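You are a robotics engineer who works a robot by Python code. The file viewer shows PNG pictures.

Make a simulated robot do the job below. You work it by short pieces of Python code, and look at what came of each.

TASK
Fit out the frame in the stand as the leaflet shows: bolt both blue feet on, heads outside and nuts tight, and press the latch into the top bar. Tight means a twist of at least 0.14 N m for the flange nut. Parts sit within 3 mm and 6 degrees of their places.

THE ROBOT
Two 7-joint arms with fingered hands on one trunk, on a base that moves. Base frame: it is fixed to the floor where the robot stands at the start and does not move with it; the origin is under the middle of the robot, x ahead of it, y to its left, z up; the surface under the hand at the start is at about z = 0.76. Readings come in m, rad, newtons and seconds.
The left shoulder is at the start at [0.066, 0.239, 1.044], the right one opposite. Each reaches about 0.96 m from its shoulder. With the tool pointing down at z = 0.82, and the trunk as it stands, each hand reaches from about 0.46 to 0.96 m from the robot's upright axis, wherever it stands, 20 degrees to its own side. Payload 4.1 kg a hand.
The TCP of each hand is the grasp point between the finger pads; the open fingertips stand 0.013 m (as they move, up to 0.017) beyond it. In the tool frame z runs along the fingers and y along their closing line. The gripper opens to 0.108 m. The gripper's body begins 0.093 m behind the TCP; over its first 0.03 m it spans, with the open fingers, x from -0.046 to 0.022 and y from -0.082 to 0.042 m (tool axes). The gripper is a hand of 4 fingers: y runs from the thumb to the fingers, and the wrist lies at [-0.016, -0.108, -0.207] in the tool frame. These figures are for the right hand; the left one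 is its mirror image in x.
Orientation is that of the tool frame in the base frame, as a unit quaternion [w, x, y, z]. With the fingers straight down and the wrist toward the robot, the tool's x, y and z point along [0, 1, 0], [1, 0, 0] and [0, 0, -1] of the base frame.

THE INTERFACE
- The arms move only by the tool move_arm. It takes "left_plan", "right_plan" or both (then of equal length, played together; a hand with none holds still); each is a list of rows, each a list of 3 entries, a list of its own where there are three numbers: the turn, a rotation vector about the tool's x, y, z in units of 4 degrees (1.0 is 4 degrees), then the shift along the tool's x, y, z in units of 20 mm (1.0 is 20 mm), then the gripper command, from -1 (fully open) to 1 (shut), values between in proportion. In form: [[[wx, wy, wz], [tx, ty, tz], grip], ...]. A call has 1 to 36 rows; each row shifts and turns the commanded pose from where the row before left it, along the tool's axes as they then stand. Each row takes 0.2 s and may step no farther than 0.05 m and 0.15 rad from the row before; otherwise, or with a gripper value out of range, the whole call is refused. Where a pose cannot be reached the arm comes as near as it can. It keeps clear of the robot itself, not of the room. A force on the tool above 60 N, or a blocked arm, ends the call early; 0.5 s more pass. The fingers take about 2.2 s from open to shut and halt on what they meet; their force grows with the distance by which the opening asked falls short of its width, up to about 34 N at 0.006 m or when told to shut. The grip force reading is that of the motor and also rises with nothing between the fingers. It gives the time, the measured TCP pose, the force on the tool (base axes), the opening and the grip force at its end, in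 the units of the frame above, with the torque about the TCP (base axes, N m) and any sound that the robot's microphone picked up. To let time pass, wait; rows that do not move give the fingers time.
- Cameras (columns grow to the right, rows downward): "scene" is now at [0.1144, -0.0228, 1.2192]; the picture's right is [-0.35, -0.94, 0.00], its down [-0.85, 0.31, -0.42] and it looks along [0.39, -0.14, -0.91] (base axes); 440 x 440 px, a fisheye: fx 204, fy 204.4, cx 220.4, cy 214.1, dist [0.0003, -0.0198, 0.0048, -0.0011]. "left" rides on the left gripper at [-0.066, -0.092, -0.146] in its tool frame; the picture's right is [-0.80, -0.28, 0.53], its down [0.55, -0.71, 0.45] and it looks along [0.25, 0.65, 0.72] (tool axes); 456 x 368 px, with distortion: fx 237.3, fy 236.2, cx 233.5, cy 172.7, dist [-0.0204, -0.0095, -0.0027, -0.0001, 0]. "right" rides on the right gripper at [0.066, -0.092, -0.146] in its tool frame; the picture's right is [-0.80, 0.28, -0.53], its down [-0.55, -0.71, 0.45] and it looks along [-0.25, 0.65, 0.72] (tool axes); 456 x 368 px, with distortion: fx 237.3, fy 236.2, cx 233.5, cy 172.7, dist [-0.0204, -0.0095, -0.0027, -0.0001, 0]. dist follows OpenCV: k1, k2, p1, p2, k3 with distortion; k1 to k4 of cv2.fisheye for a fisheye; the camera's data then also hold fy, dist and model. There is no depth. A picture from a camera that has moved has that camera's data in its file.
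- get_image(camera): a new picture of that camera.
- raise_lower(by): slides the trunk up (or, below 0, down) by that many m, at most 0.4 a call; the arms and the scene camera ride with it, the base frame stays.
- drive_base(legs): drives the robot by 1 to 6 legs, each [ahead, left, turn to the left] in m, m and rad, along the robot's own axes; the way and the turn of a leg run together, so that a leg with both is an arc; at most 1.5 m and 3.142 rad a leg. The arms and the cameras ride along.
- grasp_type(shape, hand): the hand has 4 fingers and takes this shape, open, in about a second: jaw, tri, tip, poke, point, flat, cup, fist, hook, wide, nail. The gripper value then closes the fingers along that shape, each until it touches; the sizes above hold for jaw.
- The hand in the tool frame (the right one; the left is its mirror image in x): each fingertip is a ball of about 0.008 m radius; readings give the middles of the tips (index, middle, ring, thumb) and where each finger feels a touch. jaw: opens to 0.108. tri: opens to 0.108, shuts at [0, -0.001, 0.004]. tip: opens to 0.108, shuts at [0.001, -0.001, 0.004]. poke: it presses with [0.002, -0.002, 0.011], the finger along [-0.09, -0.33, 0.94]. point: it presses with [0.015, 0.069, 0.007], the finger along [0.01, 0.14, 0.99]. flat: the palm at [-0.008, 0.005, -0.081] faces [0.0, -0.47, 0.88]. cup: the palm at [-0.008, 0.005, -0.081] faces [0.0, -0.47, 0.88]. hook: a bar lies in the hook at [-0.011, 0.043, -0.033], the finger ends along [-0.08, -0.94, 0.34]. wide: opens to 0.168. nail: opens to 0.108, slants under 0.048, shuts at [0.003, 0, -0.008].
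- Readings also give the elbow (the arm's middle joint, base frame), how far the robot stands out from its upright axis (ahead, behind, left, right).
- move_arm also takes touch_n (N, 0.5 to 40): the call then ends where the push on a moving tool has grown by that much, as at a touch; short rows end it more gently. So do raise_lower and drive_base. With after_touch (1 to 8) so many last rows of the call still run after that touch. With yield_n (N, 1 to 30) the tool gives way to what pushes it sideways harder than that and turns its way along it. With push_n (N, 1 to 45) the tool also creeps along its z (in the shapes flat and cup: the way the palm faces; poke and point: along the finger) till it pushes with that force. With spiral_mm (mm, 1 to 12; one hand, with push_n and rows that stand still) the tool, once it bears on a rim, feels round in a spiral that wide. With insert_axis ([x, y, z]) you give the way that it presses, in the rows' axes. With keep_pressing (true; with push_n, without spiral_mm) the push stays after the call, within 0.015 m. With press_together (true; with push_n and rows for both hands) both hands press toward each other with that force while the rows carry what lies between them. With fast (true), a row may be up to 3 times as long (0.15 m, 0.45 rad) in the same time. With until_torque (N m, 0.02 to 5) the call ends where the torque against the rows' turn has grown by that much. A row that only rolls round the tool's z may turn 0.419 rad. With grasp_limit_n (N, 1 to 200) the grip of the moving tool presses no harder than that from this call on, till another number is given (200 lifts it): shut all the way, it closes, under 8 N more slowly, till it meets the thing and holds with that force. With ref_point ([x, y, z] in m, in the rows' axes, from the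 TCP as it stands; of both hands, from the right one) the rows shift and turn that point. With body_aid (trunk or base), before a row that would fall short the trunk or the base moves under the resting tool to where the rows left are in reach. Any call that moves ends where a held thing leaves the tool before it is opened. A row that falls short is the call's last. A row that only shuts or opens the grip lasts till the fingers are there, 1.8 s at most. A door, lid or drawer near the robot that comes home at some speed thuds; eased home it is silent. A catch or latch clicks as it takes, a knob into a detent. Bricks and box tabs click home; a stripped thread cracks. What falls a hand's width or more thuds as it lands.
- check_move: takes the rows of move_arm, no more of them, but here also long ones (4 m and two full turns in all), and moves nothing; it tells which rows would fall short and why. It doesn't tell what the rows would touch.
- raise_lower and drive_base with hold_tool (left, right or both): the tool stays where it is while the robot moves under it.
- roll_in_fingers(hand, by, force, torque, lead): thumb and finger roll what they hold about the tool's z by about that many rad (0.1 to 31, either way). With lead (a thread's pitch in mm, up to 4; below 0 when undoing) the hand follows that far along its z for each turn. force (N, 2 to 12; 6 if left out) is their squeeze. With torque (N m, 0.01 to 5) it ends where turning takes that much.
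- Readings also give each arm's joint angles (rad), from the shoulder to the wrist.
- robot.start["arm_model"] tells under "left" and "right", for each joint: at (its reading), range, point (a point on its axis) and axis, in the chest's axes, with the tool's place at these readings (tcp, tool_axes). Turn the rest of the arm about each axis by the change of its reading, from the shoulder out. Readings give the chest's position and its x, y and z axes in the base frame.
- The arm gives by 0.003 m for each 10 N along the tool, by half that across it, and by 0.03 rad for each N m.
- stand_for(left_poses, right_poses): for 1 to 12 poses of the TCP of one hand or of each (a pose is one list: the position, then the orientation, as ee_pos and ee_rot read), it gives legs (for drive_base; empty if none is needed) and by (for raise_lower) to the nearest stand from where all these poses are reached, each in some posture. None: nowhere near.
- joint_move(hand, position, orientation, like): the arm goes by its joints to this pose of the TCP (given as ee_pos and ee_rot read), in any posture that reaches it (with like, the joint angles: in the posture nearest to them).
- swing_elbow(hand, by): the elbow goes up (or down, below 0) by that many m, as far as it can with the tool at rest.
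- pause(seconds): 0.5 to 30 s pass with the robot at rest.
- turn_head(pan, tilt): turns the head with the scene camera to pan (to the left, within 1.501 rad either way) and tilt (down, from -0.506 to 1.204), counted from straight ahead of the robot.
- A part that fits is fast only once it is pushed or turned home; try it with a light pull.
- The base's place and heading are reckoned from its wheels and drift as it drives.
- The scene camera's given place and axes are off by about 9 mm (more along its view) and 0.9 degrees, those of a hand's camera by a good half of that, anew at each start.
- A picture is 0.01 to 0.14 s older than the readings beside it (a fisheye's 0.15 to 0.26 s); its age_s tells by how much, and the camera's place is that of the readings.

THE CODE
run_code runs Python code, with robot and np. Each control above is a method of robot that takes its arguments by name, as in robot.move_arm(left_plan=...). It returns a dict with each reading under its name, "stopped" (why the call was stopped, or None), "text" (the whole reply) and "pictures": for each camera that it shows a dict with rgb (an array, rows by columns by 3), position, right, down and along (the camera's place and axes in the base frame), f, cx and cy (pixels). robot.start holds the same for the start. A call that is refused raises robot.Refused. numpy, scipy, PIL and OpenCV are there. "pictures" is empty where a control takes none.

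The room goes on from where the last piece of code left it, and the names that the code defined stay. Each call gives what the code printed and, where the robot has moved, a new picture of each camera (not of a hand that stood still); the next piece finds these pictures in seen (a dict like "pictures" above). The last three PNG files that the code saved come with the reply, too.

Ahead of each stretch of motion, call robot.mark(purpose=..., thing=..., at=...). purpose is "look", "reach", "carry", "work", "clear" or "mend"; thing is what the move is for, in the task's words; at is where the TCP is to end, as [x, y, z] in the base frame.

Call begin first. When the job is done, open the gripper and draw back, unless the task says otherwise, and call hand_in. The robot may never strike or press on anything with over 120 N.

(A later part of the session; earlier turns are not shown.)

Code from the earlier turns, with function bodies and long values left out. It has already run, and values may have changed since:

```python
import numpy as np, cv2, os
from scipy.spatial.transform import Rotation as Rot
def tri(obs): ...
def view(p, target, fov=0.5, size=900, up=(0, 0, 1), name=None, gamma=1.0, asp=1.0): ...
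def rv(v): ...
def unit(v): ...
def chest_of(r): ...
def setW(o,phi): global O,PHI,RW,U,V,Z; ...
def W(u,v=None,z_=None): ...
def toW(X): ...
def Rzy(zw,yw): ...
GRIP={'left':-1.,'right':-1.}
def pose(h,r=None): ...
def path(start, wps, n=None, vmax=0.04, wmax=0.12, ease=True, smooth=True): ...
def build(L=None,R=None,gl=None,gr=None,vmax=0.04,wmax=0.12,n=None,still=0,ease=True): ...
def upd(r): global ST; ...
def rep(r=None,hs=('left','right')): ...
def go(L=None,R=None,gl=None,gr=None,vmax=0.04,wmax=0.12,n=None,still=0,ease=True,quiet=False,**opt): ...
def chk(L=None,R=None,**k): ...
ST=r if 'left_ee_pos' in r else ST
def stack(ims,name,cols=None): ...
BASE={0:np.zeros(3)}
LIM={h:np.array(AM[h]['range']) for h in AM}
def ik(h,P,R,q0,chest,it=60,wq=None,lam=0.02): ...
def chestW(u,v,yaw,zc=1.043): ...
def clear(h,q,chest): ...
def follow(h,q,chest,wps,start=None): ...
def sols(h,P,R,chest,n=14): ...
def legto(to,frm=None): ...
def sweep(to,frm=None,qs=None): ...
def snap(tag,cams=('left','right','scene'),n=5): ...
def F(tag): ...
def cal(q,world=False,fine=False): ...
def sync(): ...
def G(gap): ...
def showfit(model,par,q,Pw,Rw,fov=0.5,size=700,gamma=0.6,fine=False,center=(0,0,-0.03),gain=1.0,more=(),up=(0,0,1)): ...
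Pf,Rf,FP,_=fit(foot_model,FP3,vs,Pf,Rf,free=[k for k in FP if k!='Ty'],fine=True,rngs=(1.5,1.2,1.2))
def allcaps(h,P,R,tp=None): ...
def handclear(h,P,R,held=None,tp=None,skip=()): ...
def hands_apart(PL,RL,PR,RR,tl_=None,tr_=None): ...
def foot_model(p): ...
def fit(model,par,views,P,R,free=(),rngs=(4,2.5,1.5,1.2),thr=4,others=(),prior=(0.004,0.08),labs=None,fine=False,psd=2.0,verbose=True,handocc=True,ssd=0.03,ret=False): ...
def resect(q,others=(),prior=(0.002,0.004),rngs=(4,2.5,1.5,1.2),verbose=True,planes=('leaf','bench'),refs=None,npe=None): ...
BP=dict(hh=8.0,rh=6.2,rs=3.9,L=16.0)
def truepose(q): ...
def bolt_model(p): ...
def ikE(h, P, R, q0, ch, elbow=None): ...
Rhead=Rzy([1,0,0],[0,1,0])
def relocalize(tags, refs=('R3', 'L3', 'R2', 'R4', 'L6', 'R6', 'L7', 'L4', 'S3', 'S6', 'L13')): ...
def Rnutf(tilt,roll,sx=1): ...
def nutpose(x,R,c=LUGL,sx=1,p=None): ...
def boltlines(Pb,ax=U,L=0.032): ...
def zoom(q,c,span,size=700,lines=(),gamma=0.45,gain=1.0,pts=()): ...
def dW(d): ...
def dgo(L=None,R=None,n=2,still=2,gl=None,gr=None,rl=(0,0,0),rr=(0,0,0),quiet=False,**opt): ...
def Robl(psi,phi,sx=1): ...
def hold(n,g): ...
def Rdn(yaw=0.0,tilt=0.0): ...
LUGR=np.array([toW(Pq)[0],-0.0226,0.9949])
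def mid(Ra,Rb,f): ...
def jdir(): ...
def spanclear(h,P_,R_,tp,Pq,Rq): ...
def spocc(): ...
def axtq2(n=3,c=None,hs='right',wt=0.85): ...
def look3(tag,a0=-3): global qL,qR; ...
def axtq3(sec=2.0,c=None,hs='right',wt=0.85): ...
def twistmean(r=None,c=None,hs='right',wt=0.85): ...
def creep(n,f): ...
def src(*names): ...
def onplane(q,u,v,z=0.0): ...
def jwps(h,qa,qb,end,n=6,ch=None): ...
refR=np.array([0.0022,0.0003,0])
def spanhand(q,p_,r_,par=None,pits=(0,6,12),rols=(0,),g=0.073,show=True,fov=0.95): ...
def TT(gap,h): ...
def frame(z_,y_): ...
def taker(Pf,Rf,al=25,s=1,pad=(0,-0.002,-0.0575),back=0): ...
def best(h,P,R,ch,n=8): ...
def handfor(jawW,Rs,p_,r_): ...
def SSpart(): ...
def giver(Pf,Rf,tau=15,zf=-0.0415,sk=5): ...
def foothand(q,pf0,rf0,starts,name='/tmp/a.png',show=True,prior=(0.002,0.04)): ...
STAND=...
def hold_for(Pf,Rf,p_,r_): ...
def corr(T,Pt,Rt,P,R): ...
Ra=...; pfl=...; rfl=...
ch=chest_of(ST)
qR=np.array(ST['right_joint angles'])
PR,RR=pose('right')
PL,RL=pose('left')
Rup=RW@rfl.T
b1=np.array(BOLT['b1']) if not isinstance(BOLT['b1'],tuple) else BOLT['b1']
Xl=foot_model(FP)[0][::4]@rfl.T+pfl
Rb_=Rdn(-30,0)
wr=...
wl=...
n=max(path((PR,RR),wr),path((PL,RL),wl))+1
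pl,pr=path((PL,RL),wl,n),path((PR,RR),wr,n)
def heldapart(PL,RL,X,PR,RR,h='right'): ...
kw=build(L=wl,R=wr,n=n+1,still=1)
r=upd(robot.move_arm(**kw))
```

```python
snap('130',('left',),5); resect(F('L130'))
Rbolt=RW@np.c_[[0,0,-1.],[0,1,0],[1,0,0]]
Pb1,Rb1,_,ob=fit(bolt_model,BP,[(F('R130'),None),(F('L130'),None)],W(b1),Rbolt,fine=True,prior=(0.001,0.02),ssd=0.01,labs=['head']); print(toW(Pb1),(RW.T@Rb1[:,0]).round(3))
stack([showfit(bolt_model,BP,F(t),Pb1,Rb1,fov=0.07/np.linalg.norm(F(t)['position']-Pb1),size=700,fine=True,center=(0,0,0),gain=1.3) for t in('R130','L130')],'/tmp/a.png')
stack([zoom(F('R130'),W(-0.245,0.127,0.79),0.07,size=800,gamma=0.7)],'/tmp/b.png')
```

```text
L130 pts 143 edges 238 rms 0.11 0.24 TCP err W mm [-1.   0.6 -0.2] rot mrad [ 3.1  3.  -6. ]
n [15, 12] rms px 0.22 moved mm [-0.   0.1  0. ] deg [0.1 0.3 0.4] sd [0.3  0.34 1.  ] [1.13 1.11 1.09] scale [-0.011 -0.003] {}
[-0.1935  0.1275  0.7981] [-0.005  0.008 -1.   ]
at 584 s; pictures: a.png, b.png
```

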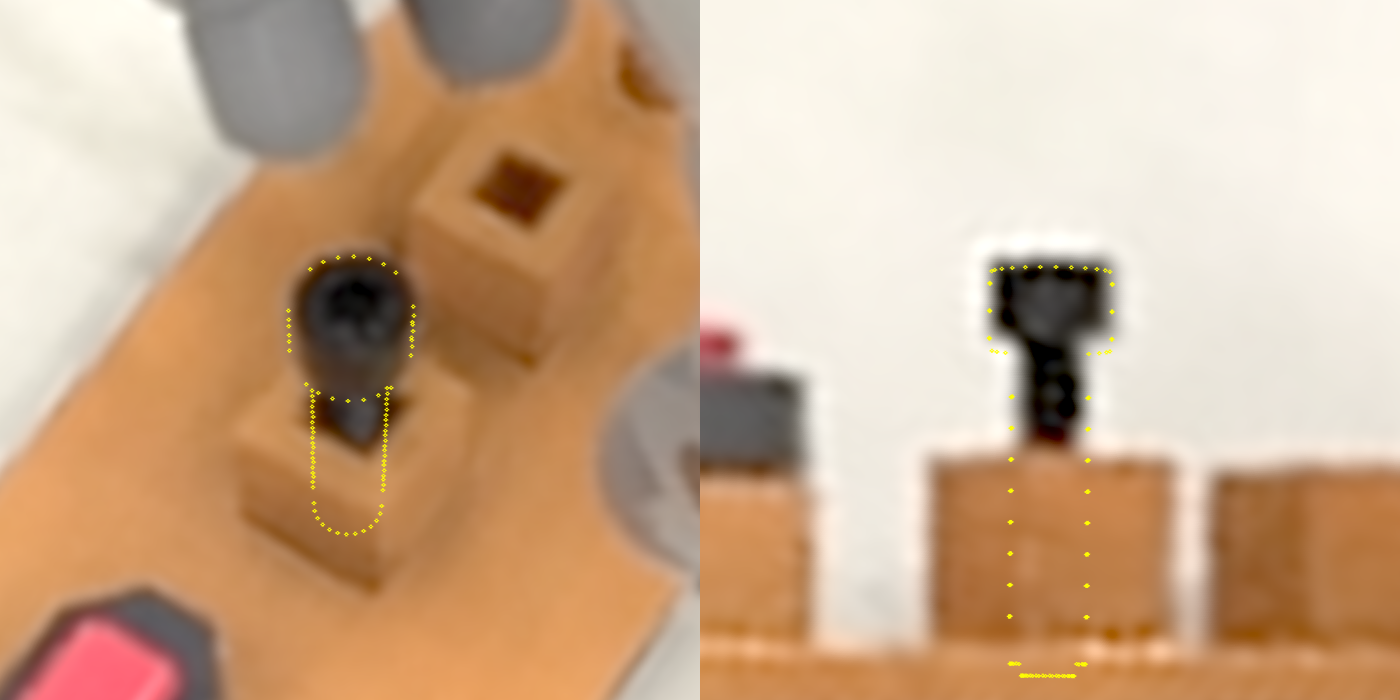

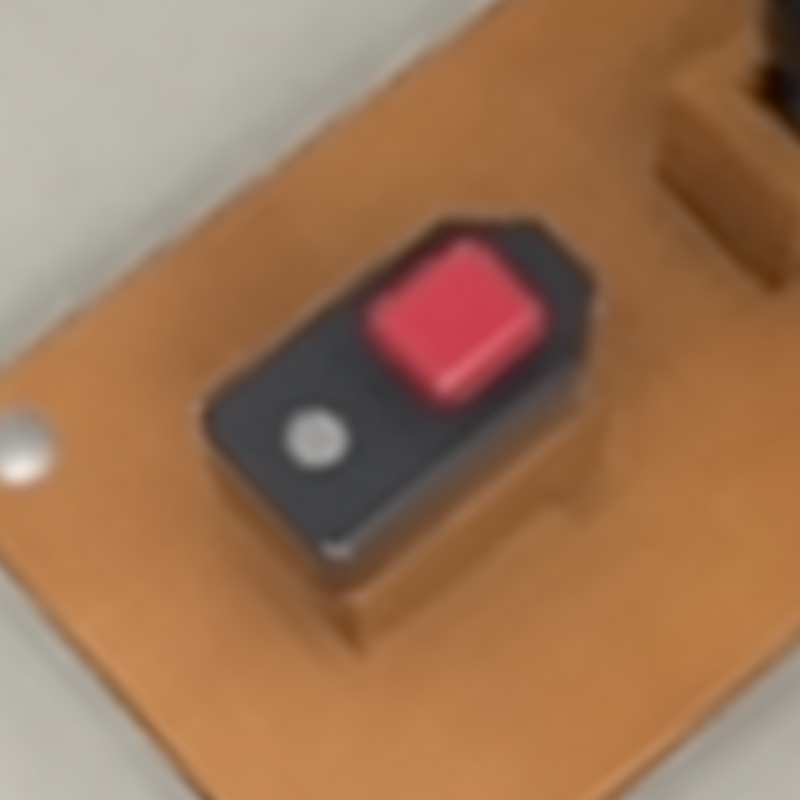

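```python
Pt,Rt=truepose(F('R130')); PR,RR=pose('right')
gB=(W(-0.1935,0.1275,0.8035)-Rb_@[-0.0008,0.0006,0.0036],Rb_); tg=corr(gB,Pt,Rt,PR,RR)
r=go(R=[(tg[0]+[0,0,0.022],tg[1]),tg],vmax=0.012,still=1); print(toW(r['right_elbow']),clear('right',np.array(r['right_joint angles']),chest_of(r)))
snap('131',('right','left'),5); resect(F('R131')); F('L131')['e']=F('L130')['e']
Pt,Rt=truepose(F('R131')); print('head mid in tool',(Rt.T@(W(-0.1935,0.1275,0.8035)-Pt)*1000).round(2), r['right_fingertips'])
Pb2,Rb2,_,ob=fit(bolt_model,BP,[(F('R131'),None)],Pb1,Rb1,fine=True,prior=(0.001,0.01),ssd=0.01,labs=['head']); print((Rt.T@(Pb2+[0,0,0.0054]-Pt)*1000).round(2))
tp=np.array(r['right_fingertips'])@Rt.T+Pt
stack([zoom(F(t),Pb1,0.08,lines=boltlines(Pb1,-Z)[:2],pts=[(x,0.008) for x in tp[[0,1,3]]],gain=1.2) for t in('R131','L131')],'/tmp/a.png')
```

```text
t 585.9 stopped: None
  right W [-0.1928  0.1243  0.8083] z [ 0.003  0.001 -1.   ] y [0.501 0.865 0.002] F [-0.2 -0.3 -0.1] T [ 0.02 -0.01  0.  ] gap 0.0328 gf 0.1 q [0.998, 0.386, -1.049, 1.466, 0.396, -1.676, 1.618]
  * left_touch [[-0.0088, 0.0158, 0.0041], [0.0096, 0.0166, 0.0038], None, [-0.0003, -0.0116, 0.002]]
  * right joints allow a turn about the tool's z of [1.222, -2.618]
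[ 0.0313 -0.191   0.9752] (np.float64(0.033), 'fore-lugL', array([ 0.03, -0.19,  0.98]), array([-0.23,  0.02,  1.02]))
R131 pts 138 edges 58 rms 0.13 0.29 TCP err W mm [-0.7  2.5 -1.7] rot mrad [ 1.7 -0.1 -4. ]
head mid in tool [0.35 0.56 3.14] [[0.0097, 0.0245, 0.0042], [-0.0091, 0.0236, 0.0034], [-0.0268, -0.0077, -0.0601], [-0.002, -0.0242, 0.0025]]
n [14] rms px 0.26 moved mm [1.  0.2 0. ] deg [-0.  0. -0.] sd [0.74 0.52 1.  ] [0.57 0.57 0.56] scale [-0.011] {}
[-0.36  1.2   3.14]
at 586 s; pictures: scene, right, a.png
```

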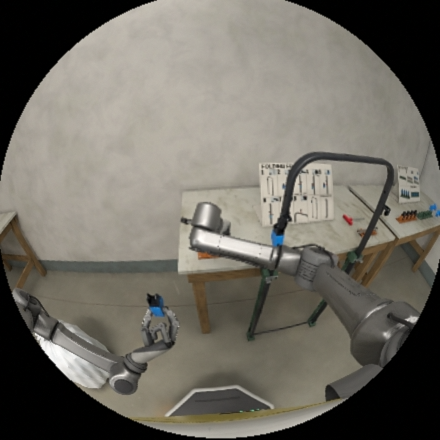

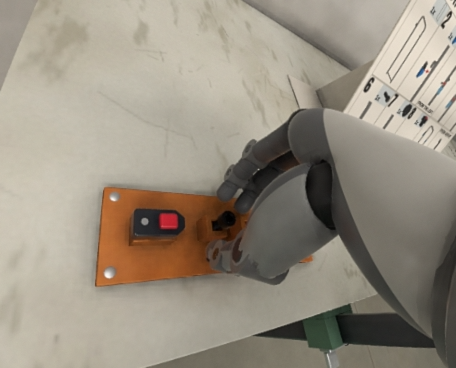

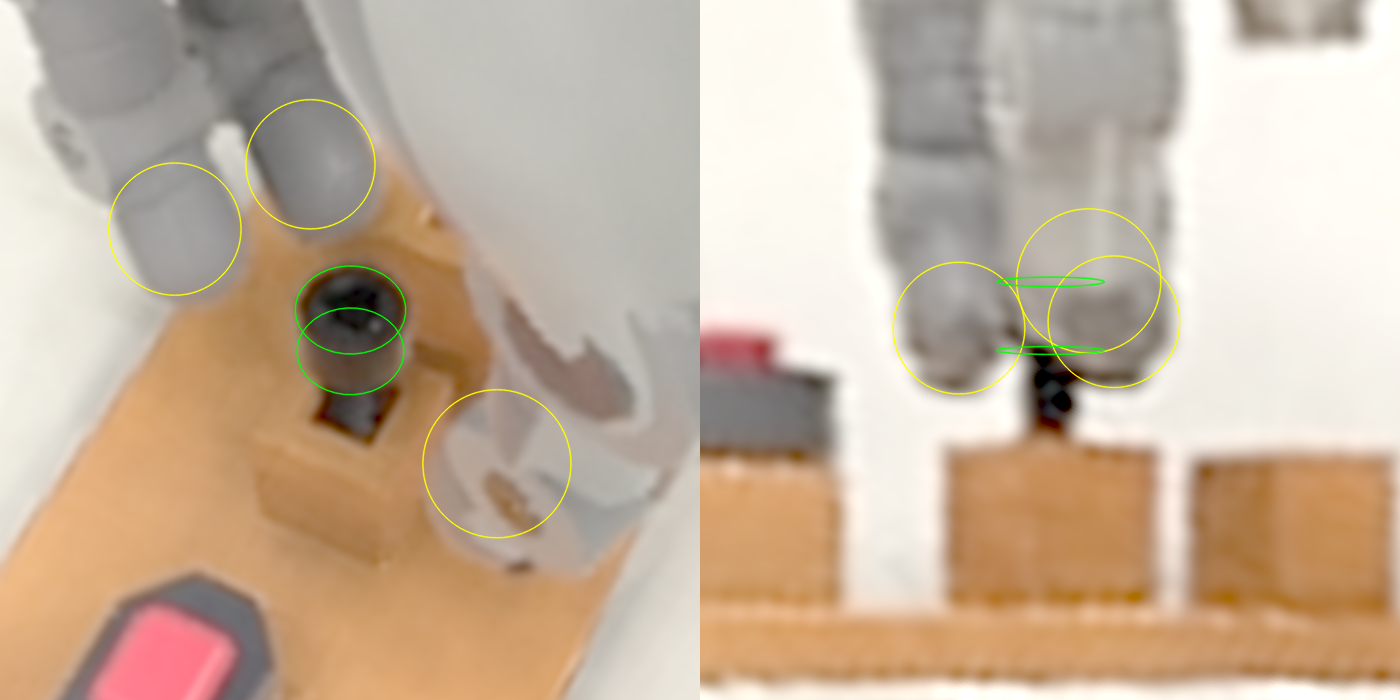

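```python
r=upd(robot.move_arm(right_plan=hold(1,1.0),grasp_limit_n=12)); GRIP['right']=1.0; rep(r,['right']); print(r['right_fingertips'])
if r.get('right_touch') and sum(t is not None for t in r['right_touch'])==3:
    robot.mark(purpose='carry',thing='bolt',at=W(LUGR+[0.02,0,0]).tolist())
    r=dgo(R=[0,0,0.04],n=5,still=1); print(r['right_fingertips'])
    snap('132',('right','left'),5); resect(F('R132')); F('L132')['e']=F('L130')['e']
    Pt,Rt=truepose(F('R132'))
    Pb2,Rb2,_,ob=fit(bolt_model,BP,[(F('R132'),None),(F('L132'),None)],Pt+Rt@[0,0.0005,0.0082],Rt@np.c_[[0,0,1.],[0,1,0],[-1,0,0]],fine=True,prior=(0.0015,0.06),ssd=0.01)
    pb,rb=Rt.T@(Pb2-Pt),Rt.T@Rb2; print(pb*1000,rb[:,0])
    stack([showfit(bolt_model,BP,F(t),Pb2,Rb2,fov=0.08/np.linalg.norm(F(t)['position']-Pb2),size=700,fine=True,center=(0.012,0,0),gain=1.3) for t in('R132','L132')],'/tmp/a.png')
```

```text
t 588.0 stopped: None
  right W [-0.1928  0.1245  0.8086] z [ 0.003  0.001 -1.   ] y [0.501 0.865 0.002] F [0.4 0.5 0. ] T [ 0.01 -0.02  0.02] gap 0.004 gf 8.4 q [0.998, 0.386, -1.049, 1.468, 0.396, -1.676, 1.618]
  * left_mean force [-0.09, -0.05, -0.29]
  * left_touch [[-0.0112, 0.016, 0.0036], [0.0099, 0.0158, 0.0039], None, [-0.0001, -0.0113, 0.0019]]
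  * right_mean force [0.05, 0.65, 0.26]
  * right_touch [[0.004, 0.0042, 0.0052], [-0.0053, 0.0051, 0.0057], None, [-0.0001, -0.0054, 0.0032]]
  * right joints allow a turn about the tool's z of [1.222, -2.618]
[[0.0097, 0.0051, 0.0037], [-0.0108, 0.0077, 0.0041], [-0.0273, -0.0078, -0.0654], [0.0006, -0.011, 0.0028]]
t 589.7 stopped: None
  right W [-0.1916  0.1252  0.8475] z [ 0.003  0.001 -1.   ] y [0.501 0.865 0.002] F [-0.8  1.2 -0.7] T [0.   0.01 0.  ] gap 0.0023 gf 8.0 q [1.045, 0.41, -1.019, 1.52, 0.447, -1.742, 1.606]
  * left_touch [[-0.0107, 0.0162, 0.004], [0.0079, 0.0159, 0.0041], None, [0.0007, -0.0112, 0.0022]]
  * right_touch [[0.0055, 0.0016, 0.006], [-0.0059, 0.0041, 0.0051], None, [-0.0005, -0.0052, 0.0041]]
  * right joints allow a turn about the tool's z of [1.396, -2.618]
[[0.0099, 0.0034, 0.0053], [-0.0108, 0.0077, 0.0041], [-0.0277, -0.0039, -0.0708], [0.0006, -0.011, 0.0028]]
R132 pts 141 edges 70 rms 0.14 0.26 TCP err W mm [-1.   2.4 -1. ] rot mrad [ 3.4  0.7 -4.3]
n [15, 56] rms px 0.25 moved mm [ 0.  -2.1  1.1] deg [ 5.8 -1.6 -4.3] sd [0.56 0.95 0.19] [3.02 0.72 2.09] scale [-0.001 -0.016] {}
[-1.0537 -1.2868  7.1087] [-0.0233 -0.0753  0.9969]
at 590 s; pictures: scene, right, a.png
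```

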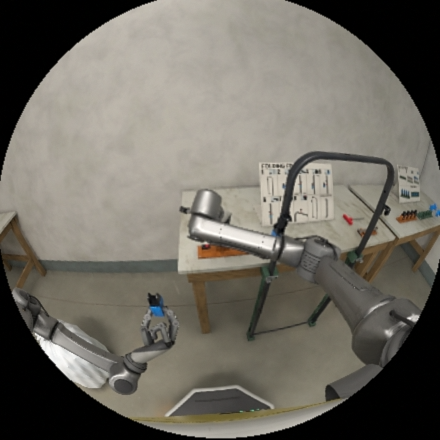

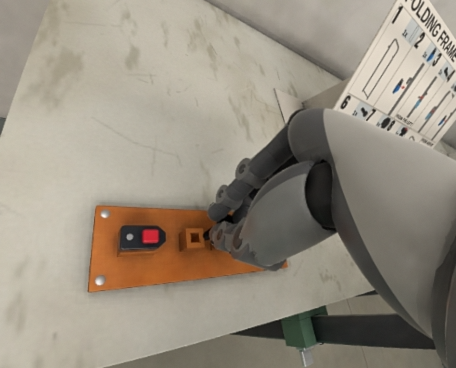

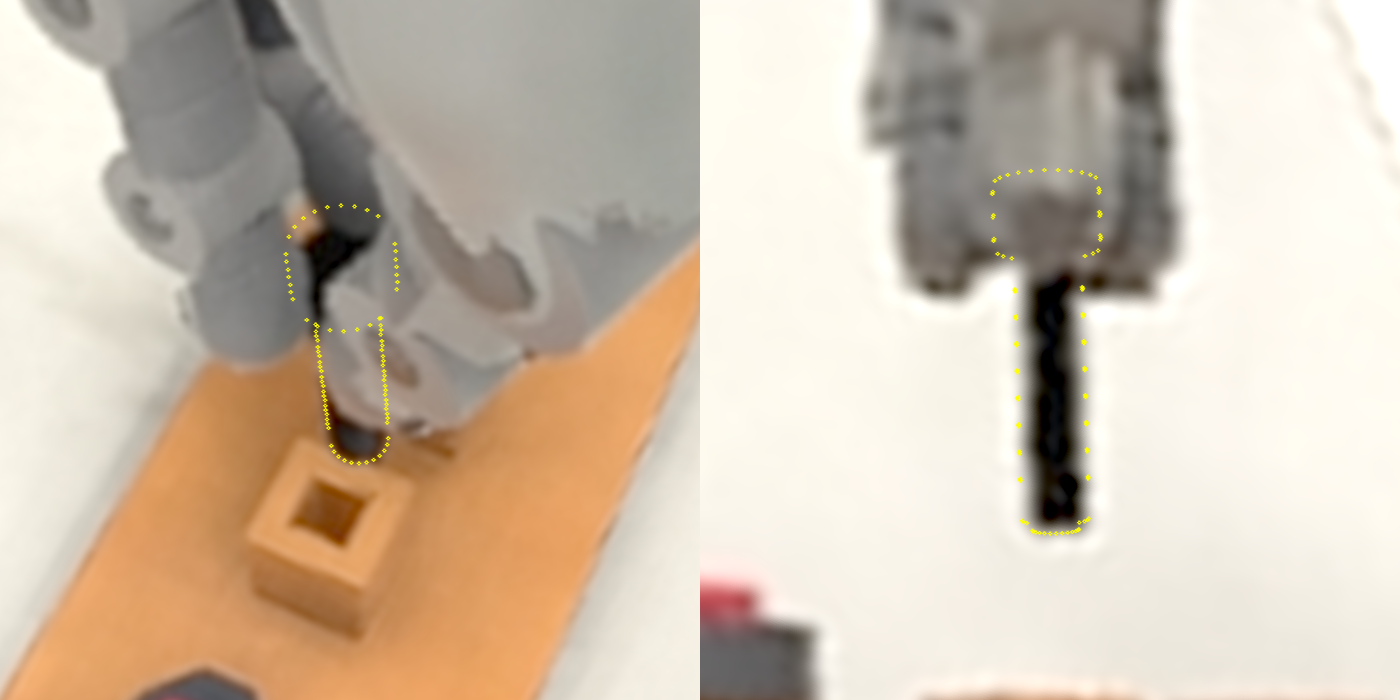

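```python
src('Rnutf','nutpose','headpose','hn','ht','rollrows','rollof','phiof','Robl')
for t in ('L53','L55','L56','L57','L60','L62'):
    try:
        s=F(t)['st']; print(t,s['left_joint angles'],s['right_joint angles'],[(toW(pose(h,s)[0])-toW(pose('left',s)[0])).round(3).tolist() for h in('right',)],(RW.T@pose('left',s)[1][:,1]).round(2),(RW.T@pose('right',s)[1]).T.round(2).tolist())
    except Exception as e: print(t,e)
```

```text
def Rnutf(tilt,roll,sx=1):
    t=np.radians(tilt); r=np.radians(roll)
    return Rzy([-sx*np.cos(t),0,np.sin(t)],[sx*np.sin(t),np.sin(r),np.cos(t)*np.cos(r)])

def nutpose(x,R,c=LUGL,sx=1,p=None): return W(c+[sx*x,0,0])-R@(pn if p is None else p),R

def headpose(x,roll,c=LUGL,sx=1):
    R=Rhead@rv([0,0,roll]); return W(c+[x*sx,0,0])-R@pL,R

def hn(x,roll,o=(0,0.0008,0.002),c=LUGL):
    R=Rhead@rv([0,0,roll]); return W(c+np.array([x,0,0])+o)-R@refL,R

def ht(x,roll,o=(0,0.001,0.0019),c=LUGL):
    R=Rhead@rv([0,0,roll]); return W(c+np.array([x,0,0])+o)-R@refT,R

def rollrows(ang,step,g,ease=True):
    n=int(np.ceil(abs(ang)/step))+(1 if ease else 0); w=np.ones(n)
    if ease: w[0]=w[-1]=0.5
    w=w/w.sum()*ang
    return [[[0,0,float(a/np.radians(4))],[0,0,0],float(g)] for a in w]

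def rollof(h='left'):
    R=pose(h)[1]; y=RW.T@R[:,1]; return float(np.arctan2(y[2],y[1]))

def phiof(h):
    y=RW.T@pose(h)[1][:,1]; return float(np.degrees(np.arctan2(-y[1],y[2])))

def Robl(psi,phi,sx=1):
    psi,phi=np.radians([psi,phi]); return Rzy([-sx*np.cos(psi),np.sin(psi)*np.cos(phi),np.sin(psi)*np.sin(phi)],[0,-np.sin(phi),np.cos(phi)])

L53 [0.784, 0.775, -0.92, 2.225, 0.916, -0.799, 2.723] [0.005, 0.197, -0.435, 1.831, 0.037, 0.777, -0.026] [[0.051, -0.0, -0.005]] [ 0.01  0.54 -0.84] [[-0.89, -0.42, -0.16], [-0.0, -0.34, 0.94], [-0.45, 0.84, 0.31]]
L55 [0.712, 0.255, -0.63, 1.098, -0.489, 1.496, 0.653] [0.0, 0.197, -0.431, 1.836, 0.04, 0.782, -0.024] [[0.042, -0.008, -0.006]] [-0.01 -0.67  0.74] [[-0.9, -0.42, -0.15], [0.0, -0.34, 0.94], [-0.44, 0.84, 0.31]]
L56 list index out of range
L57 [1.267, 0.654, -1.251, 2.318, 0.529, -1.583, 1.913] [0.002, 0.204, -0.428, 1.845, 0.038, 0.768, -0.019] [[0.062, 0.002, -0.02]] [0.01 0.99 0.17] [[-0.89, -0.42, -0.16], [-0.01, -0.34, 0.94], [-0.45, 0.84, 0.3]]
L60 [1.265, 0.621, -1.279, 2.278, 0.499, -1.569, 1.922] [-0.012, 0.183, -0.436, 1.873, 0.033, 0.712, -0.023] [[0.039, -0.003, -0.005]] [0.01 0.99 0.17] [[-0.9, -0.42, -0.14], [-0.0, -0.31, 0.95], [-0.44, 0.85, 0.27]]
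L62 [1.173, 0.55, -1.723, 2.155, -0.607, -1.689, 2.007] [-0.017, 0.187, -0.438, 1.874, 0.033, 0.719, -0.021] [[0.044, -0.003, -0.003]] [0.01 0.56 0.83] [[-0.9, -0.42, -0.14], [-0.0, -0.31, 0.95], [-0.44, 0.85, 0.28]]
at 590 s; pictures: none, as the robot has not moved
```

```python
print((RW.T@Rhead).T.round(2),(RW.T@Rnutf(5,2)).T.round(2))
RheadR=Rzy([-1,0,0],[0,1,0])
def hnR(x,roll,o=(0,0,0)):
    R=RheadR@rv([0,0,roll]); return W(LUGR+np.array([x,0,0])+o)-R@refR,R
def rollrange(ch,q0,r0=0.0,x=0.014):
    out=[]
    for sg in(-1,1):
        q=np.array(q0,float); a=r0; mx=0
        while abs(a)<8:
            q2,e=ik('right',*hnR(x,a+sg*0.15),q,ch,25)
            if e>1e-3 or np.min(np.minimum(q2-LIM['right'][:,0],LIM['right'][:,1]-q2))<0.03 or clear('right',q2,ch)[0]<0.02: break
            mx=max(mx,np.abs(q2-q).max()); q=q2; a+=sg*0.15
        out.append((round(a,2),round(mx,2),q.round(1).tolist()))
    return out
for st in ((0.38,-0.56,0),(0.46,-0.58,0),(0.56,-0.59,0)):
    ch_=chestW(*st,1.15); print(st)
    ss=sols('right',*hnR(0.014,0),ch_,14); seen_=[]
    for s in ss:
        key=(np.sign(s[4][5]),round(s[4][6]/1.5))
        if key in seen_: continue
        seen_.append(key); print('   R',s[4],rollrange(ch_,s[4]))
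    print('   L nut axial',best('left',*nutpose(0.017,Rnutf(5,2,-1),LUGR,-1),ch_)); print('   L obl',best('left',*nutpose(0.017,Robl(63,20,-1),LUGR,-1),ch_))
    print('   L pick',best('left',W(-0.084,0.127,0.787),Rdn(-60,0),ch_))
```

```text
[[ 0.    0.   -1.  ]
 [ 0.02  1.    0.  ]
 [ 1.   -0.02  0.  ]] [[ 0.   -1.    0.03]
 [ 0.09  0.03  1.  ]
 [-1.    0.    0.09]]
(0.38, -0.56, 0)
   R [ 0.69  1.3  -1.    1.99 -2.22 -0.26 -1.22] [(-1.35, np.float64(0.1), [0.6, 1.0, -0.7, 1.6, -2.8, -1.1, -1.9]), (1.5, np.float64(0.27), [2.1, 1.0, -2.5, 1.9, -2.6, -0.6, 0.9])]
   R [ 0.25  1.01 -0.65  2.22  0.45 -0.07  2.05] [(-6.45, np.float64(0.26), [0.1, 0.4, -0.0, 1.9, -1.4, 0.8, -2.8]), (2.7, np.float64(0.25), [1.1, 1.1, -1.0, 1.6, 2.8, -1.4, 2.8])]
   L nut axial (0.41, 0.045, 'wr-postR', [0.39, 0.14, -0.23, 1.66, 2.45, -0.99, -1.46], [0.11, -0.31, 0.81])
   L obl (0.76, 0.04, 'wr-lugR', [0.71, 0.44, -1.28, 1.58, -1.97, -1.24, 2.24], [0.04, -0.22, 0.89])
   L pick (0.8, 0.082, 'wr-postL', [0.75, 1.01, -0.59, 1.15, 1.73, -1.21, -1.01], [-0.14, -0.25, 1.03])
(0.46, -0.58, 0)
   R [ 0.99  1.13 -1.42  1.92 -1.57 -0.41 -1.86] [(-2.55, np.float64(0.15), [1.2, 0.8, -1.4, 1.2, -2.8, -1.6, -3.0]), (7.35, np.float64(0.13), [1.8, 1.1, -2.0, 2.2, 2.8, 0.1, 1.4])]
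   R [ 0.34  0.76 -0.68  2.2   0.43 -0.29  1.96] [(-6.45, np.float64(0.39), [0.3, 0.5, -0.4, 1.9, -1.4, 0.4, -2.8]), (2.85, np.float64(0.16), [1.1, 0.9, -1.0, 1.5, 2.8, -1.4, 3.0])]
   R [ 1.    1.16 -1.3   2.27  2.41  0.45  0.46] [(-7.35, np.float64(0.27), [0.6, 0.8, -0.8, 1.7, -2.8, -0.7, -1.7]), (0.75, np.float64(0.21), [1.7, 1.2, -1.9, 2.2, 2.8, 0.3, 1.1])]
   L nut axial (0.4, 0.045, 'wr-postR', [0.94, 0.76, -1.24, 1.38, -2.47, -1.24, -2.36], [0.03, -0.2, 1.01])
   L obl (0.59, 0.04, 'wr-lugR', [0.63, 0.6, -1.16, 1.65, -2.04, -1.2, 2.41], [0.05, -0.27, 0.9])
   L pick None
(0.56, -0.59, 0)
   R [ 1.    0.87 -1.43  1.88 -1.13 -0.46 -2.37] [(-2.4, np.float64(0.21), [1.2, 0.6, -1.3, 1.2, -2.8, -1.4, -2.8]), (7.8, np.float64(0.2), [1.9, 0.9, -1.9, 2.0, 2.8, -0.2, 1.9])]
   R [ 1.16  0.89 -1.63  1.88 -1.16 -0.58 -2.23] [(-2.4, np.float64(0.15), [1.3, 0.6, -1.5, 1.1, -2.6, -1.5, -2.9]), (7.05, np.float64(0.15), [1.9, 0.8, -2.0, 2.2, 2.8, 0.5, 1.3])]
   R [ 0.39  0.43 -0.71  2.12  0.35 -0.48  1.85] [(-7.2, np.float64(0.15), [0.6, 0.6, -0.8, 1.7, -2.8, -0.5, -1.7]), (1.8, np.float64(0.14), [0.8, 0.4, -0.4, 2.0, 1.5, -1.5, 2.9])]
   R [ 0.5   0.56 -0.57  1.87 -2.11  0.34 -1.81] [(-1.65, np.float64(0.21), [0.9, 0.6, -1.0, 1.4, -2.8, -1.1, -2.2]), (5.85, np.float64(0.24), [0.4, 0.3, -0.6, 1.7, -1.0, 0.2, 2.8])]
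   L nut axial (0.49, 0.045, 'wr-postR', [1.08, 0.92, -1.54, 1.31, -2.28, -1.52, -2.35], [0.09, -0.21, 1.07])
   L obl (0.38, 0.04, 'wr-lugR', [0.51, 0.79, -1.01, 1.69, -2.12, -1.19, 2.63], [0.08, -0.33, 0.92])
   L pick None
at 590 s; pictures: none, as the robot has not moved
```

```python
ch=chest_of(ST); qR=np.array(ST['right_joint angles']); PR,RR=pose('right'); C_=np.array([0.40,-0.565,0.0])
Rins_=RheadR
wr=[(W(-0.2,0.04,0.865),mid(RR,Rins_,0.12)),(W(-0.19,-0.08,0.885),mid(RR,Rins_,0.45)),(W(-0.15,-0.17,0.91),mid(RR,Rins_,0.85)),(W(-0.10,-0.2,0.93),Rins_)]
fr=follow('right',qR,ch,wr)
for x,w in zip(fr,wr): print(x,handclear('right',*w),hands_apart(*pose('left'),*w))
chk(R=wr); sweep(C_,qs={'right':fr[-1][0]})
```

```text
(array([ 0.87,  0.51, -0.94,  1.94,  0.41, -1.81,  1.72]), np.float64(0.0), (np.float64(0.036), 'fore-lugL'), (array([ 0.09, -0.22,  0.95]), array([-0.2 , -0.07,  1.07]))) (0.0745, 'f1-parts') (0.2083, 'f3-cam')
(array([ 0.42,  0.69, -0.76,  2.43,  0.31, -1.42,  1.8 ]), np.float64(0.0), (np.float64(0.071), 'wr-lugL'), (array([ 0.19, -0.36,  0.88]), array([-0.08, -0.21,  1.04]))) (0.0433, 'palm-footL') (0.1758, 'f0-th1')
(array([-0.13,  0.87, -0.5 ,  2.49,  0.51, -0.44,  1.63]), np.float64(0.0), (np.float64(0.076), 'wr-lugL'), (array([ 0.26, -0.55,  0.89]), array([ 0.05, -0.29,  0.95]))) (0.0743, 'palm-footL') (0.1731, 'f2-th1')
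(array([-0.22,  1.15, -0.55,  2.43,  0.73,  0.13,  1.56]), np.float64(0.0), (np.float64(0.123), 'wr-lugL'), (array([ 0.31, -0.57,  0.98]), array([ 0.11, -0.31,  0.91]))) (0.0974, 'palm-footL') (0.2207, 'f2-th1')
16 rows: every row is in reach
[-0.26 -0.61] 0.01 [-0.39 -0.2   0.89] 0.3 wr-bench [-0.1  -0.2   0.93] 0.14 wr-lugL
[-0.15 -0.6 ] 0.01 [-0.28 -0.2   0.89] 0.287 wr-bench [ 0.01 -0.2   0.93] 0.174 wr-lugL
[-0.04 -0.59] 0.0 [-0.17 -0.19  0.89] 0.241 wr-clampL [ 0.12 -0.19  0.93] 0.238 wr-lugR
[ 0.07 -0.59] 0.0 [-0.05 -0.18  0.89] 0.194 wr-clampL [ 0.23 -0.18  0.93] 0.163 wr-lugR
[ 0.18 -0.58] 0.0 [ 0.06 -0.17  0.89] 0.181 wr-clampL [ 0.35 -0.17  0.93] 0.112 wr-lugR
[ 0.29 -0.57] 0.0 [ 0.17 -0.17  0.89] 0.194 wr-clampL [ 0.46 -0.17  0.93] 0.12 wr-lugR
[ 0.4  -0.56] 0.0 [ 0.28 -0.16  0.89] 0.18 up-lugL [ 0.57 -0.16  0.93] 0.181 wr-lugR
at 590 s; pictures: scene
```

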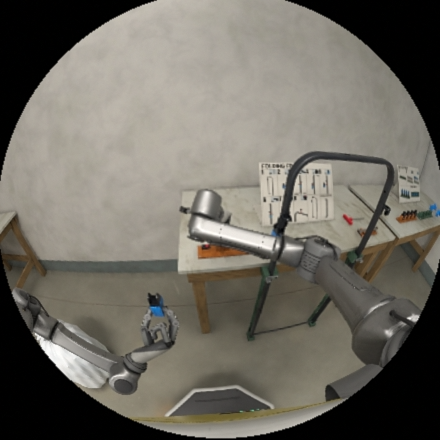

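```python
wr=[(W(-0.205,0.04,0.86),mid(RR,Rins_,0.1)),(W(-0.205,-0.08,0.85),mid(RR,Rins_,0.42)),(W(-0.15,-0.175,0.85),mid(RR,Rins_,0.82)),(W(-0.06,-0.195,0.87),Rins_)]
fr=follow('right',qR,ch,wr)
for x,w in zip(fr,wr): print(x[:3],handclear('right',*w),hands_apart(*pose('left'),*w))
pr=path((PR,RR),wr,16); mn=min(handclear('right',*w,skip=('parts',))[0] for w in pr); print(mn)
if mn>0.035 and min(x[2][0] for x in fr)>0.03:
    robot.mark(purpose='carry',thing='bolt and second blue foot',at=W(LUGR+[0.06,0,0]).tolist())
    r=go(R=wr,vmax=0.035)
    if not r['stopped']:
        r=upd(robot.drive_base(legs=[[float(x) for x in legto(C_)]])); rep(r)
        STAND+=1; BASE[STAND]=BASE[STAND-1].copy(); sync(); snap('133',n=4)
```

```text
(array([ 0.88,  0.49, -0.96,  1.91,  0.4 , -1.83,  1.72]), np.float64(0.0), (np.float64(0.038), 'fore-lugL')) (0.0709, 'f1-parts') (0.2, 'f3-wrist')
(array([ 0.43,  0.66, -0.86,  2.36,  0.22, -1.42,  1.83]), np.float64(0.0), (np.float64(0.081), 'fore-lugL')) (0.0601, 'palm-footL') (0.1599, 'f0-th0')
(array([-0.15,  0.89, -0.63,  2.36,  0.31, -0.31,  1.71]), np.float64(0.0), (np.float64(0.084), 'wr-lugL')) (0.0898, 'palm-footL') (0.1691, 'f0-th1')
(array([-0.19,  1.19, -0.69,  2.19,  0.51,  0.39,  1.74]), np.float64(0.0), (np.float64(0.126), 'wr-lugL')) (0.1004, 'f0-footL') (0.2556, 'f2-th1')
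0.0508
t 594.3 stopped: None
  right W [-0.0594 -0.1951  0.8704] z [-1.     0.     0.001] y [0. 1. 0.] F [-0.  -0.7  0. ] T [ 0.    0.01 -0.01] gap 0.002 gf 8.5 q [-0.187, 1.19, -0.689, 2.208, 0.536, 0.379, 1.714]
  * left_touch [[-0.0087, 0.0163, 0.0038], [0.0088, 0.0156, 0.0035], None, [-0.0001, -0.0108, 0.0019]]
  * right_touch [[0.006, 0.0027, 0.0048], [-0.0052, 0.0039, 0.0081], None, [0.0014, -0.0052, 0.0037]]
  * right joints allow a turn about the tool's z of [0.873, -6.283]
t 598.5 stopped: None
  left W [ 0.232  -0.1511  0.8851] z [0.016 0.883 0.469] y [ 0.999  0.005 -0.044] F [-0.1 -0.1 -0.5] T [-0.01 -0.02  0.  ] gap 0.0226 gf 24.9 q [0.773, 0.935, -1.988, 2.039, -1.721, -1.41, 0.44]
  right W [ 0.5567 -0.1413  0.8717] z [-1.    -0.018  0.   ] y [-0.018  1.    -0.001] F [ 0.3  0.6 -0.5] T [-0.02  0.01 -0.01] gap 0.0012 gf 8.9 q [-0.188, 1.19, -0.689, 2.208, 0.536, 0.377, 1.712]
  * left_touch [[-0.0092, 0.0165, 0.004], [0.0099, 0.0143, 0.0039], None, [-0.0009, -0.0103, 0.0021]]
  * right_touch [[0.0064, 0.002, 0.0054], [-0.0063, 0.004, 0.0082], None, [0.0015, -0.0039, 0.005]]
robot in W [ 0.3598 -0.5589  0.0211]
at 599 s; pictures: scene, right, left
```

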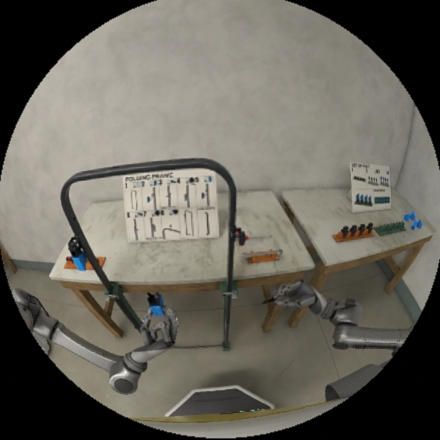

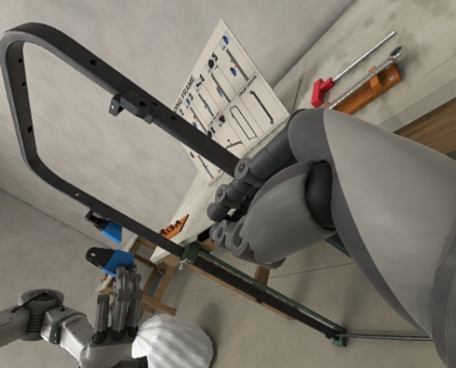

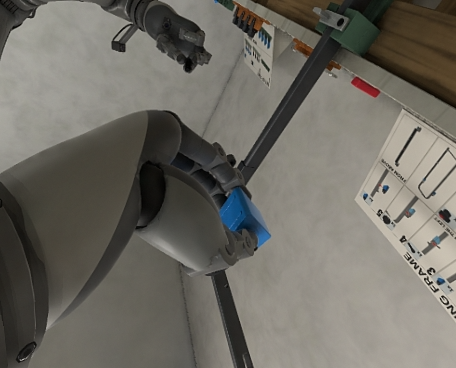

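```python
relocalize(['S133','L133','R133'])
resect(F('R133')); resect(F('L133'))
Pt,Rt=truepose(F('R133')); Pb2,Rb2=Pt+Rt@pb,Rt@rb
stack([zoom(F(t),Pb2,sp,lines=boltlines(Pb2,Rb2[:,0]) if ln_ else (),gain=1.2,size=490) for ln_ in(1,0) for t,sp in(('R133',0.09),('L133',0.09),('S133',0.12))],'/tmp/a.png',3); print(ST['right_fingertips'])
```

```text
{'L133': 8, 'R133': 167, 'S133': 169} [ 0.0292 -0.0002 -0.026 ]
{'L133': 115, 'R133': 194, 'S133': 249} [ 0.0294 -0.0005 -0.0252]
robot in W [ 0.3751 -0.5646  0.0146]
R133 pts 197 edges 173 rms 0.1 0.24 TCP err W mm [ 1.   1.9 -1. ] rot mrad [ 0.3  0.6 -1.6]
L133 pts 166 edges 0 rms 0.09 None TCP err W mm [-0.9  1.1 -0.3] rot mrad [ 1.4 -2.4 -1.4]
[[0.0099, 0.0034, 0.0053], [-0.0102, 0.0072, 0.0042], [-0.0277, -0.0039, -0.0708], [0.0015, -0.0102, 0.0028]]
at 599 s; pictures: a.png
```

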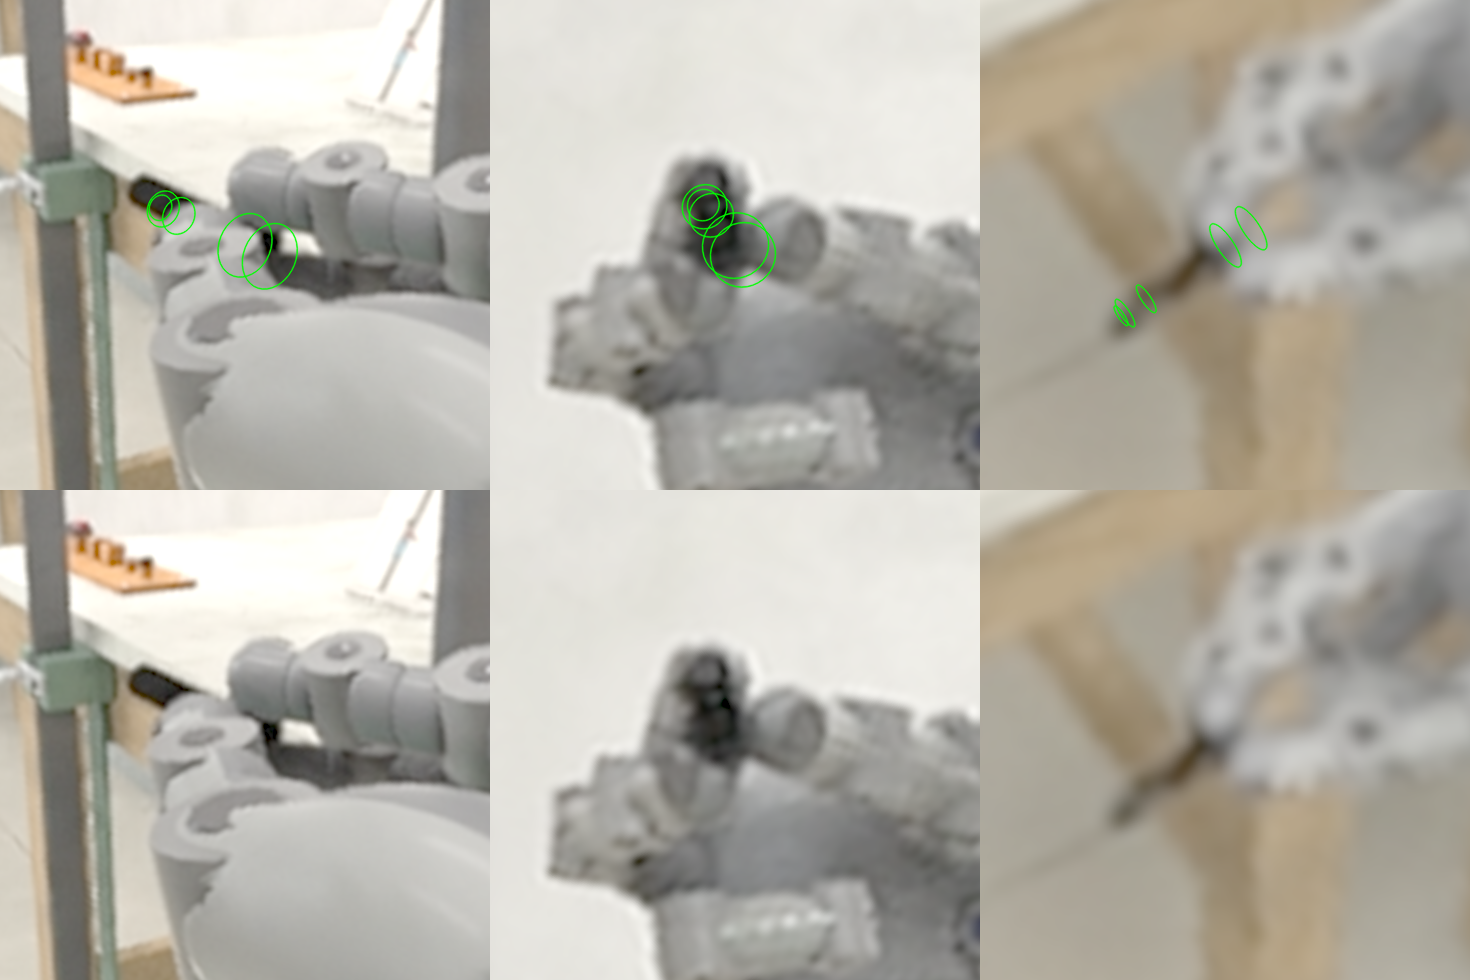

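```python
def boltfit(qs,Pt,Rt,pb0,rb0,starts=((0,0,0,0),),prior=(0.0015,0.1),show=True,span=0.07,others=()):
    res=[]
    for dz,ax,ay,dx in starts:
        r1=rv(np.radians([ax,ay,0]))@rb0
        P_,R_,_,ob=fit(bolt_model,BP,[(q,None) for q in qs],Pt+Rt@(pb0+[dx/1000,0,dz/1000]),Rt@r1,fine=True,prior=prior,ssd=0.005,verbose=False,handocc=False,labs=['shank','tip','tiprim'],rngs=(2.5,1.5,1.2),others=others)
        res.append((sum(np.sum(o[3]) for o in ob if len(o[0])),P_,R_))
    sc,P_,R_=max(res,key=lambda x:x[0]); return Rt.T@(P_-Pt),Rt.T@R_
def pick(q,c,span,size,px):
    vw=view(cal(q,fine=True),c,span/np.linalg.norm(c-q['position']),size); return vw,px[0],px[1]
# tip and head by hand-picked points in the zooms above
tipW,e=tri([pick(F('R133'),Pb2,0.09,490,(143,190)),pick(F('L133'),Pb2,0.09,490,(709-490,173)),pick(F('S133'),Pb2,0.12,490,(1117-980,330))][:2]); print('tip in tool',(Rt.T@(tipW-Pt)*1000).round(1),e)
# the foot in the left hand, seen by the right camera
PtL,RtL=truepose(F('L133'))
Pa,Ra,_,ob=fit(foot_model,FP,[(F('R133'),None),(F('L133'),None)],PtL+RtL@pfl,RtL@rfl,fine=True,prior=(0.002,0.04),ssd=0.005)
print('change',(RtL.T@(Pa-PtL)-pfl)*1000, Rot.from_matrix(rfl.T@RtL.T@Ra).as_rotvec(degrees=True))
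stack([showfit(foot_model,FP,F(t),Pa,Ra,fov=0.14/np.linalg.norm(F(t)['position']-Pa),size=700,fine=True,center=(0,0,-0.04)) for t in('R133','L133')],'/tmp/a.png')
stack([zoom(F('R133'),Pt+Rt@[0,0,0.02],0.05,size=700,gain=1.0),zoom(F('L133'),Pt+Rt@[0,0,0.02],0.05,size=700,gain=1.0)],'/tmp/b.png')
```

```text
tip in tool [ 2.  -5.9 42.8] [array([-0.3, -2.8]), array([0.4, 3.5])]
n [121, 34] rms px 0.25 moved mm [-1.2  0.2 -0. ] deg [-0.5  0.6 -2.3] sd [0.36 0.08 0.09] [0.15 0.28 0.28] scale [0.001 0.008] {}
change [-0.1498 -1.1931  0.1306] [-0.4921  0.6483 -2.3267]
at 599 s; pictures: a.png, b.png
```

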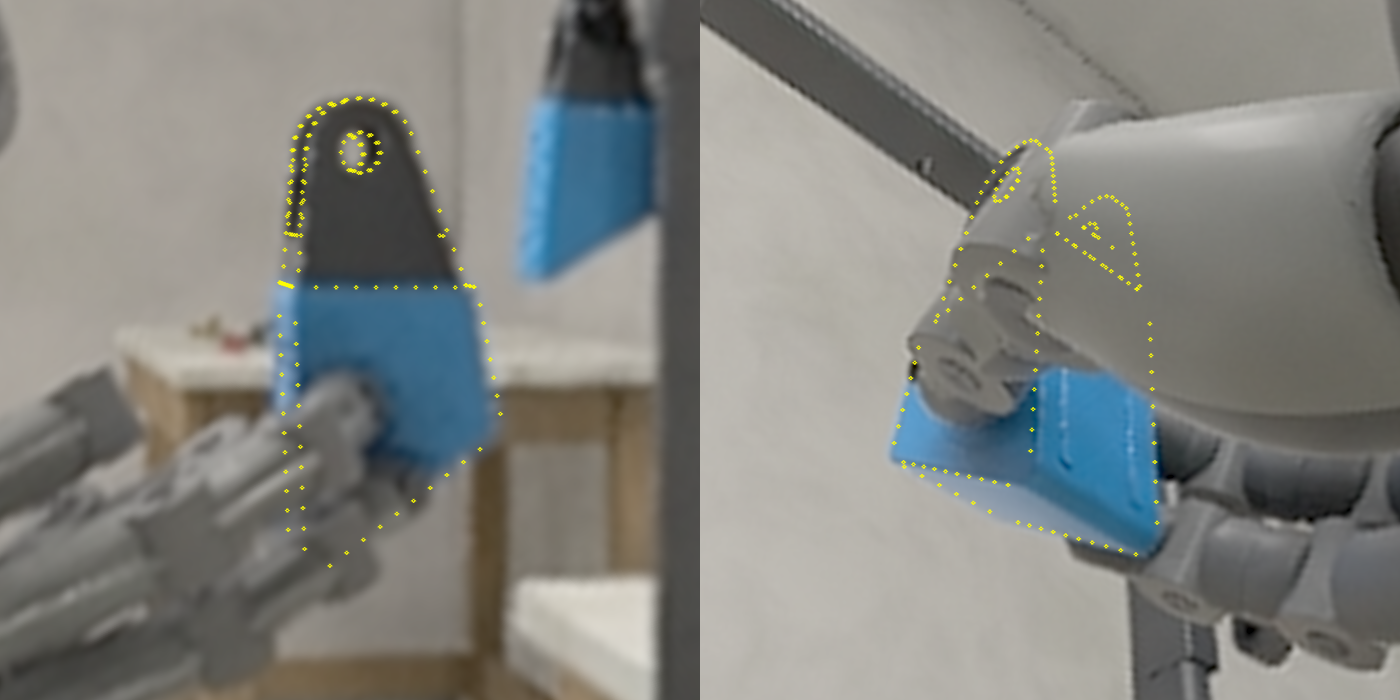

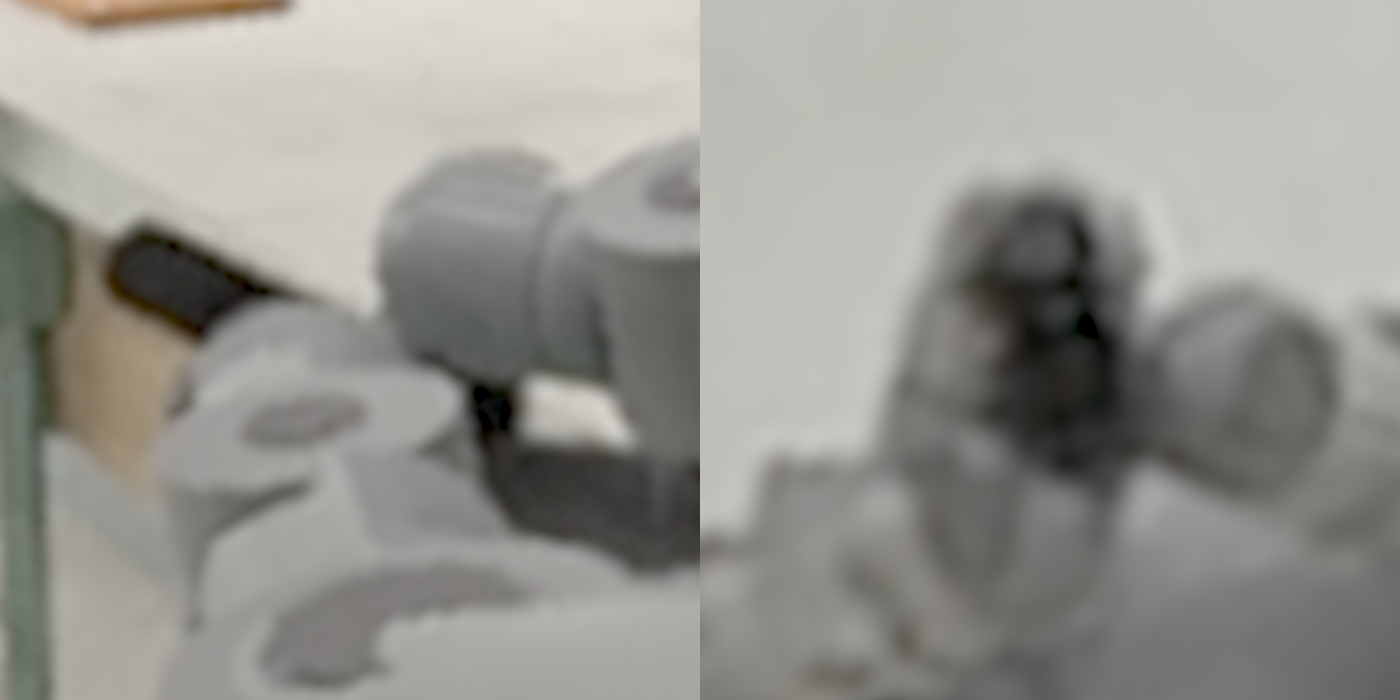

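```python
pfl,rfl=RtL.T@(Pa-PtL),RtL.T@Ra
def axR(a): 
    a=unit(np.array(a,float)); y=unit(np.array([0,1.,0])-a*a[1]); return np.c_[a,y,np.cross(a,y)]
pb,rb=boltfit([F('R133')],Pt,Rt,np.array([-0.0003,-0.0015,0.010]),axR([0.07,-0.135,0.988]),prior=(0.0007,0.06)); print(pb*1000,rb[:,0],(pb+0.033*rb[:,0])*1000)
def boltpose(xtip,o=(0,0,0),roll=0.0):
    # hand pose that puts the bolt's tip at u offset xtip from the right lug's middle, along -u
    a=rb[:,0]; R0=RheadR@rv([0,0,roll]); c=np.cross(R0@a,-U); R=rv(c/np.linalg.norm(c)*np.arcsin(np.linalg.norm(c)))@R0
    return W(LUGR+np.array([xtip,0,0])+o)-R@(pb+0.033*a),R
def footpose(o=(0,0,0),a=0): return hold_for(W(LUGR+np.array(o)),RW@rv([np.radians(a),0,0]),pfl,rfl)
PL,RL=pose('left'); PR,RR=pose('right'); ch=chest_of(ST)
tL=corr(footpose((0,-0.03,-0.001)),PtL,RtL,PL,RL); tR=corr(boltpose(0.036,roll=np.radians(-10)),Pt,Rt,PR,RR)
wl=[(tL[0]+dW([-0.07,-0.05,-0.01]),tL[1]),(tL[0]+dW([-0.01,-0.02,0]),tL[1]),tL]; wr=[(tR[0]+dW([0.035,-0.04,-0.02]),mid(RR,tR[1],0.8)),tR]
print(follow('left',np.array(ST['left_joint angles']),ch,wl)[-1],follow('right',np.array(ST['right_joint angles']),ch,wr)[-1],hands_apart(*tL,*tR),hands_apart(*footpose(),*boltpose(-0.018)),handclear('left',*footpose()),handclear('right',*boltpose(-0.018)),sep='\n')
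chk(L=wl,R=wr,vmax=0.035)
```

```text
[-0.1549 -1.4972 10.4807] [ 0.0543 -0.1553  0.9864] [ 1.6365 -6.6235 43.0309]
(array([ 0.9 ,  0.37, -1.71,  1.77, -1.29, -1.24,  0.17]), np.float64(0.0), (np.float64(0.067), 'wr-lugR'), (array([ 0.06, -0.18,  0.92]), array([ 0.38, -0.25,  0.85])))
(array([ 0.01,  0.98, -0.38,  2.27,  0.6 , -0.05,  1.71]), np.float64(0.0), (np.float64(0.121), 'wr-lugR'), (array([ 0.92, -0.45,  0.93]), array([ 0.75, -0.16,  0.97])))
(0.0548, 'f3-th1')
(0.0212, 'f3-f3')
(0.005, 'th1-postR')
(-0.0002, 'th1-lugR')
10 rows: every row is in reach
at 599 s; pictures: scene
```

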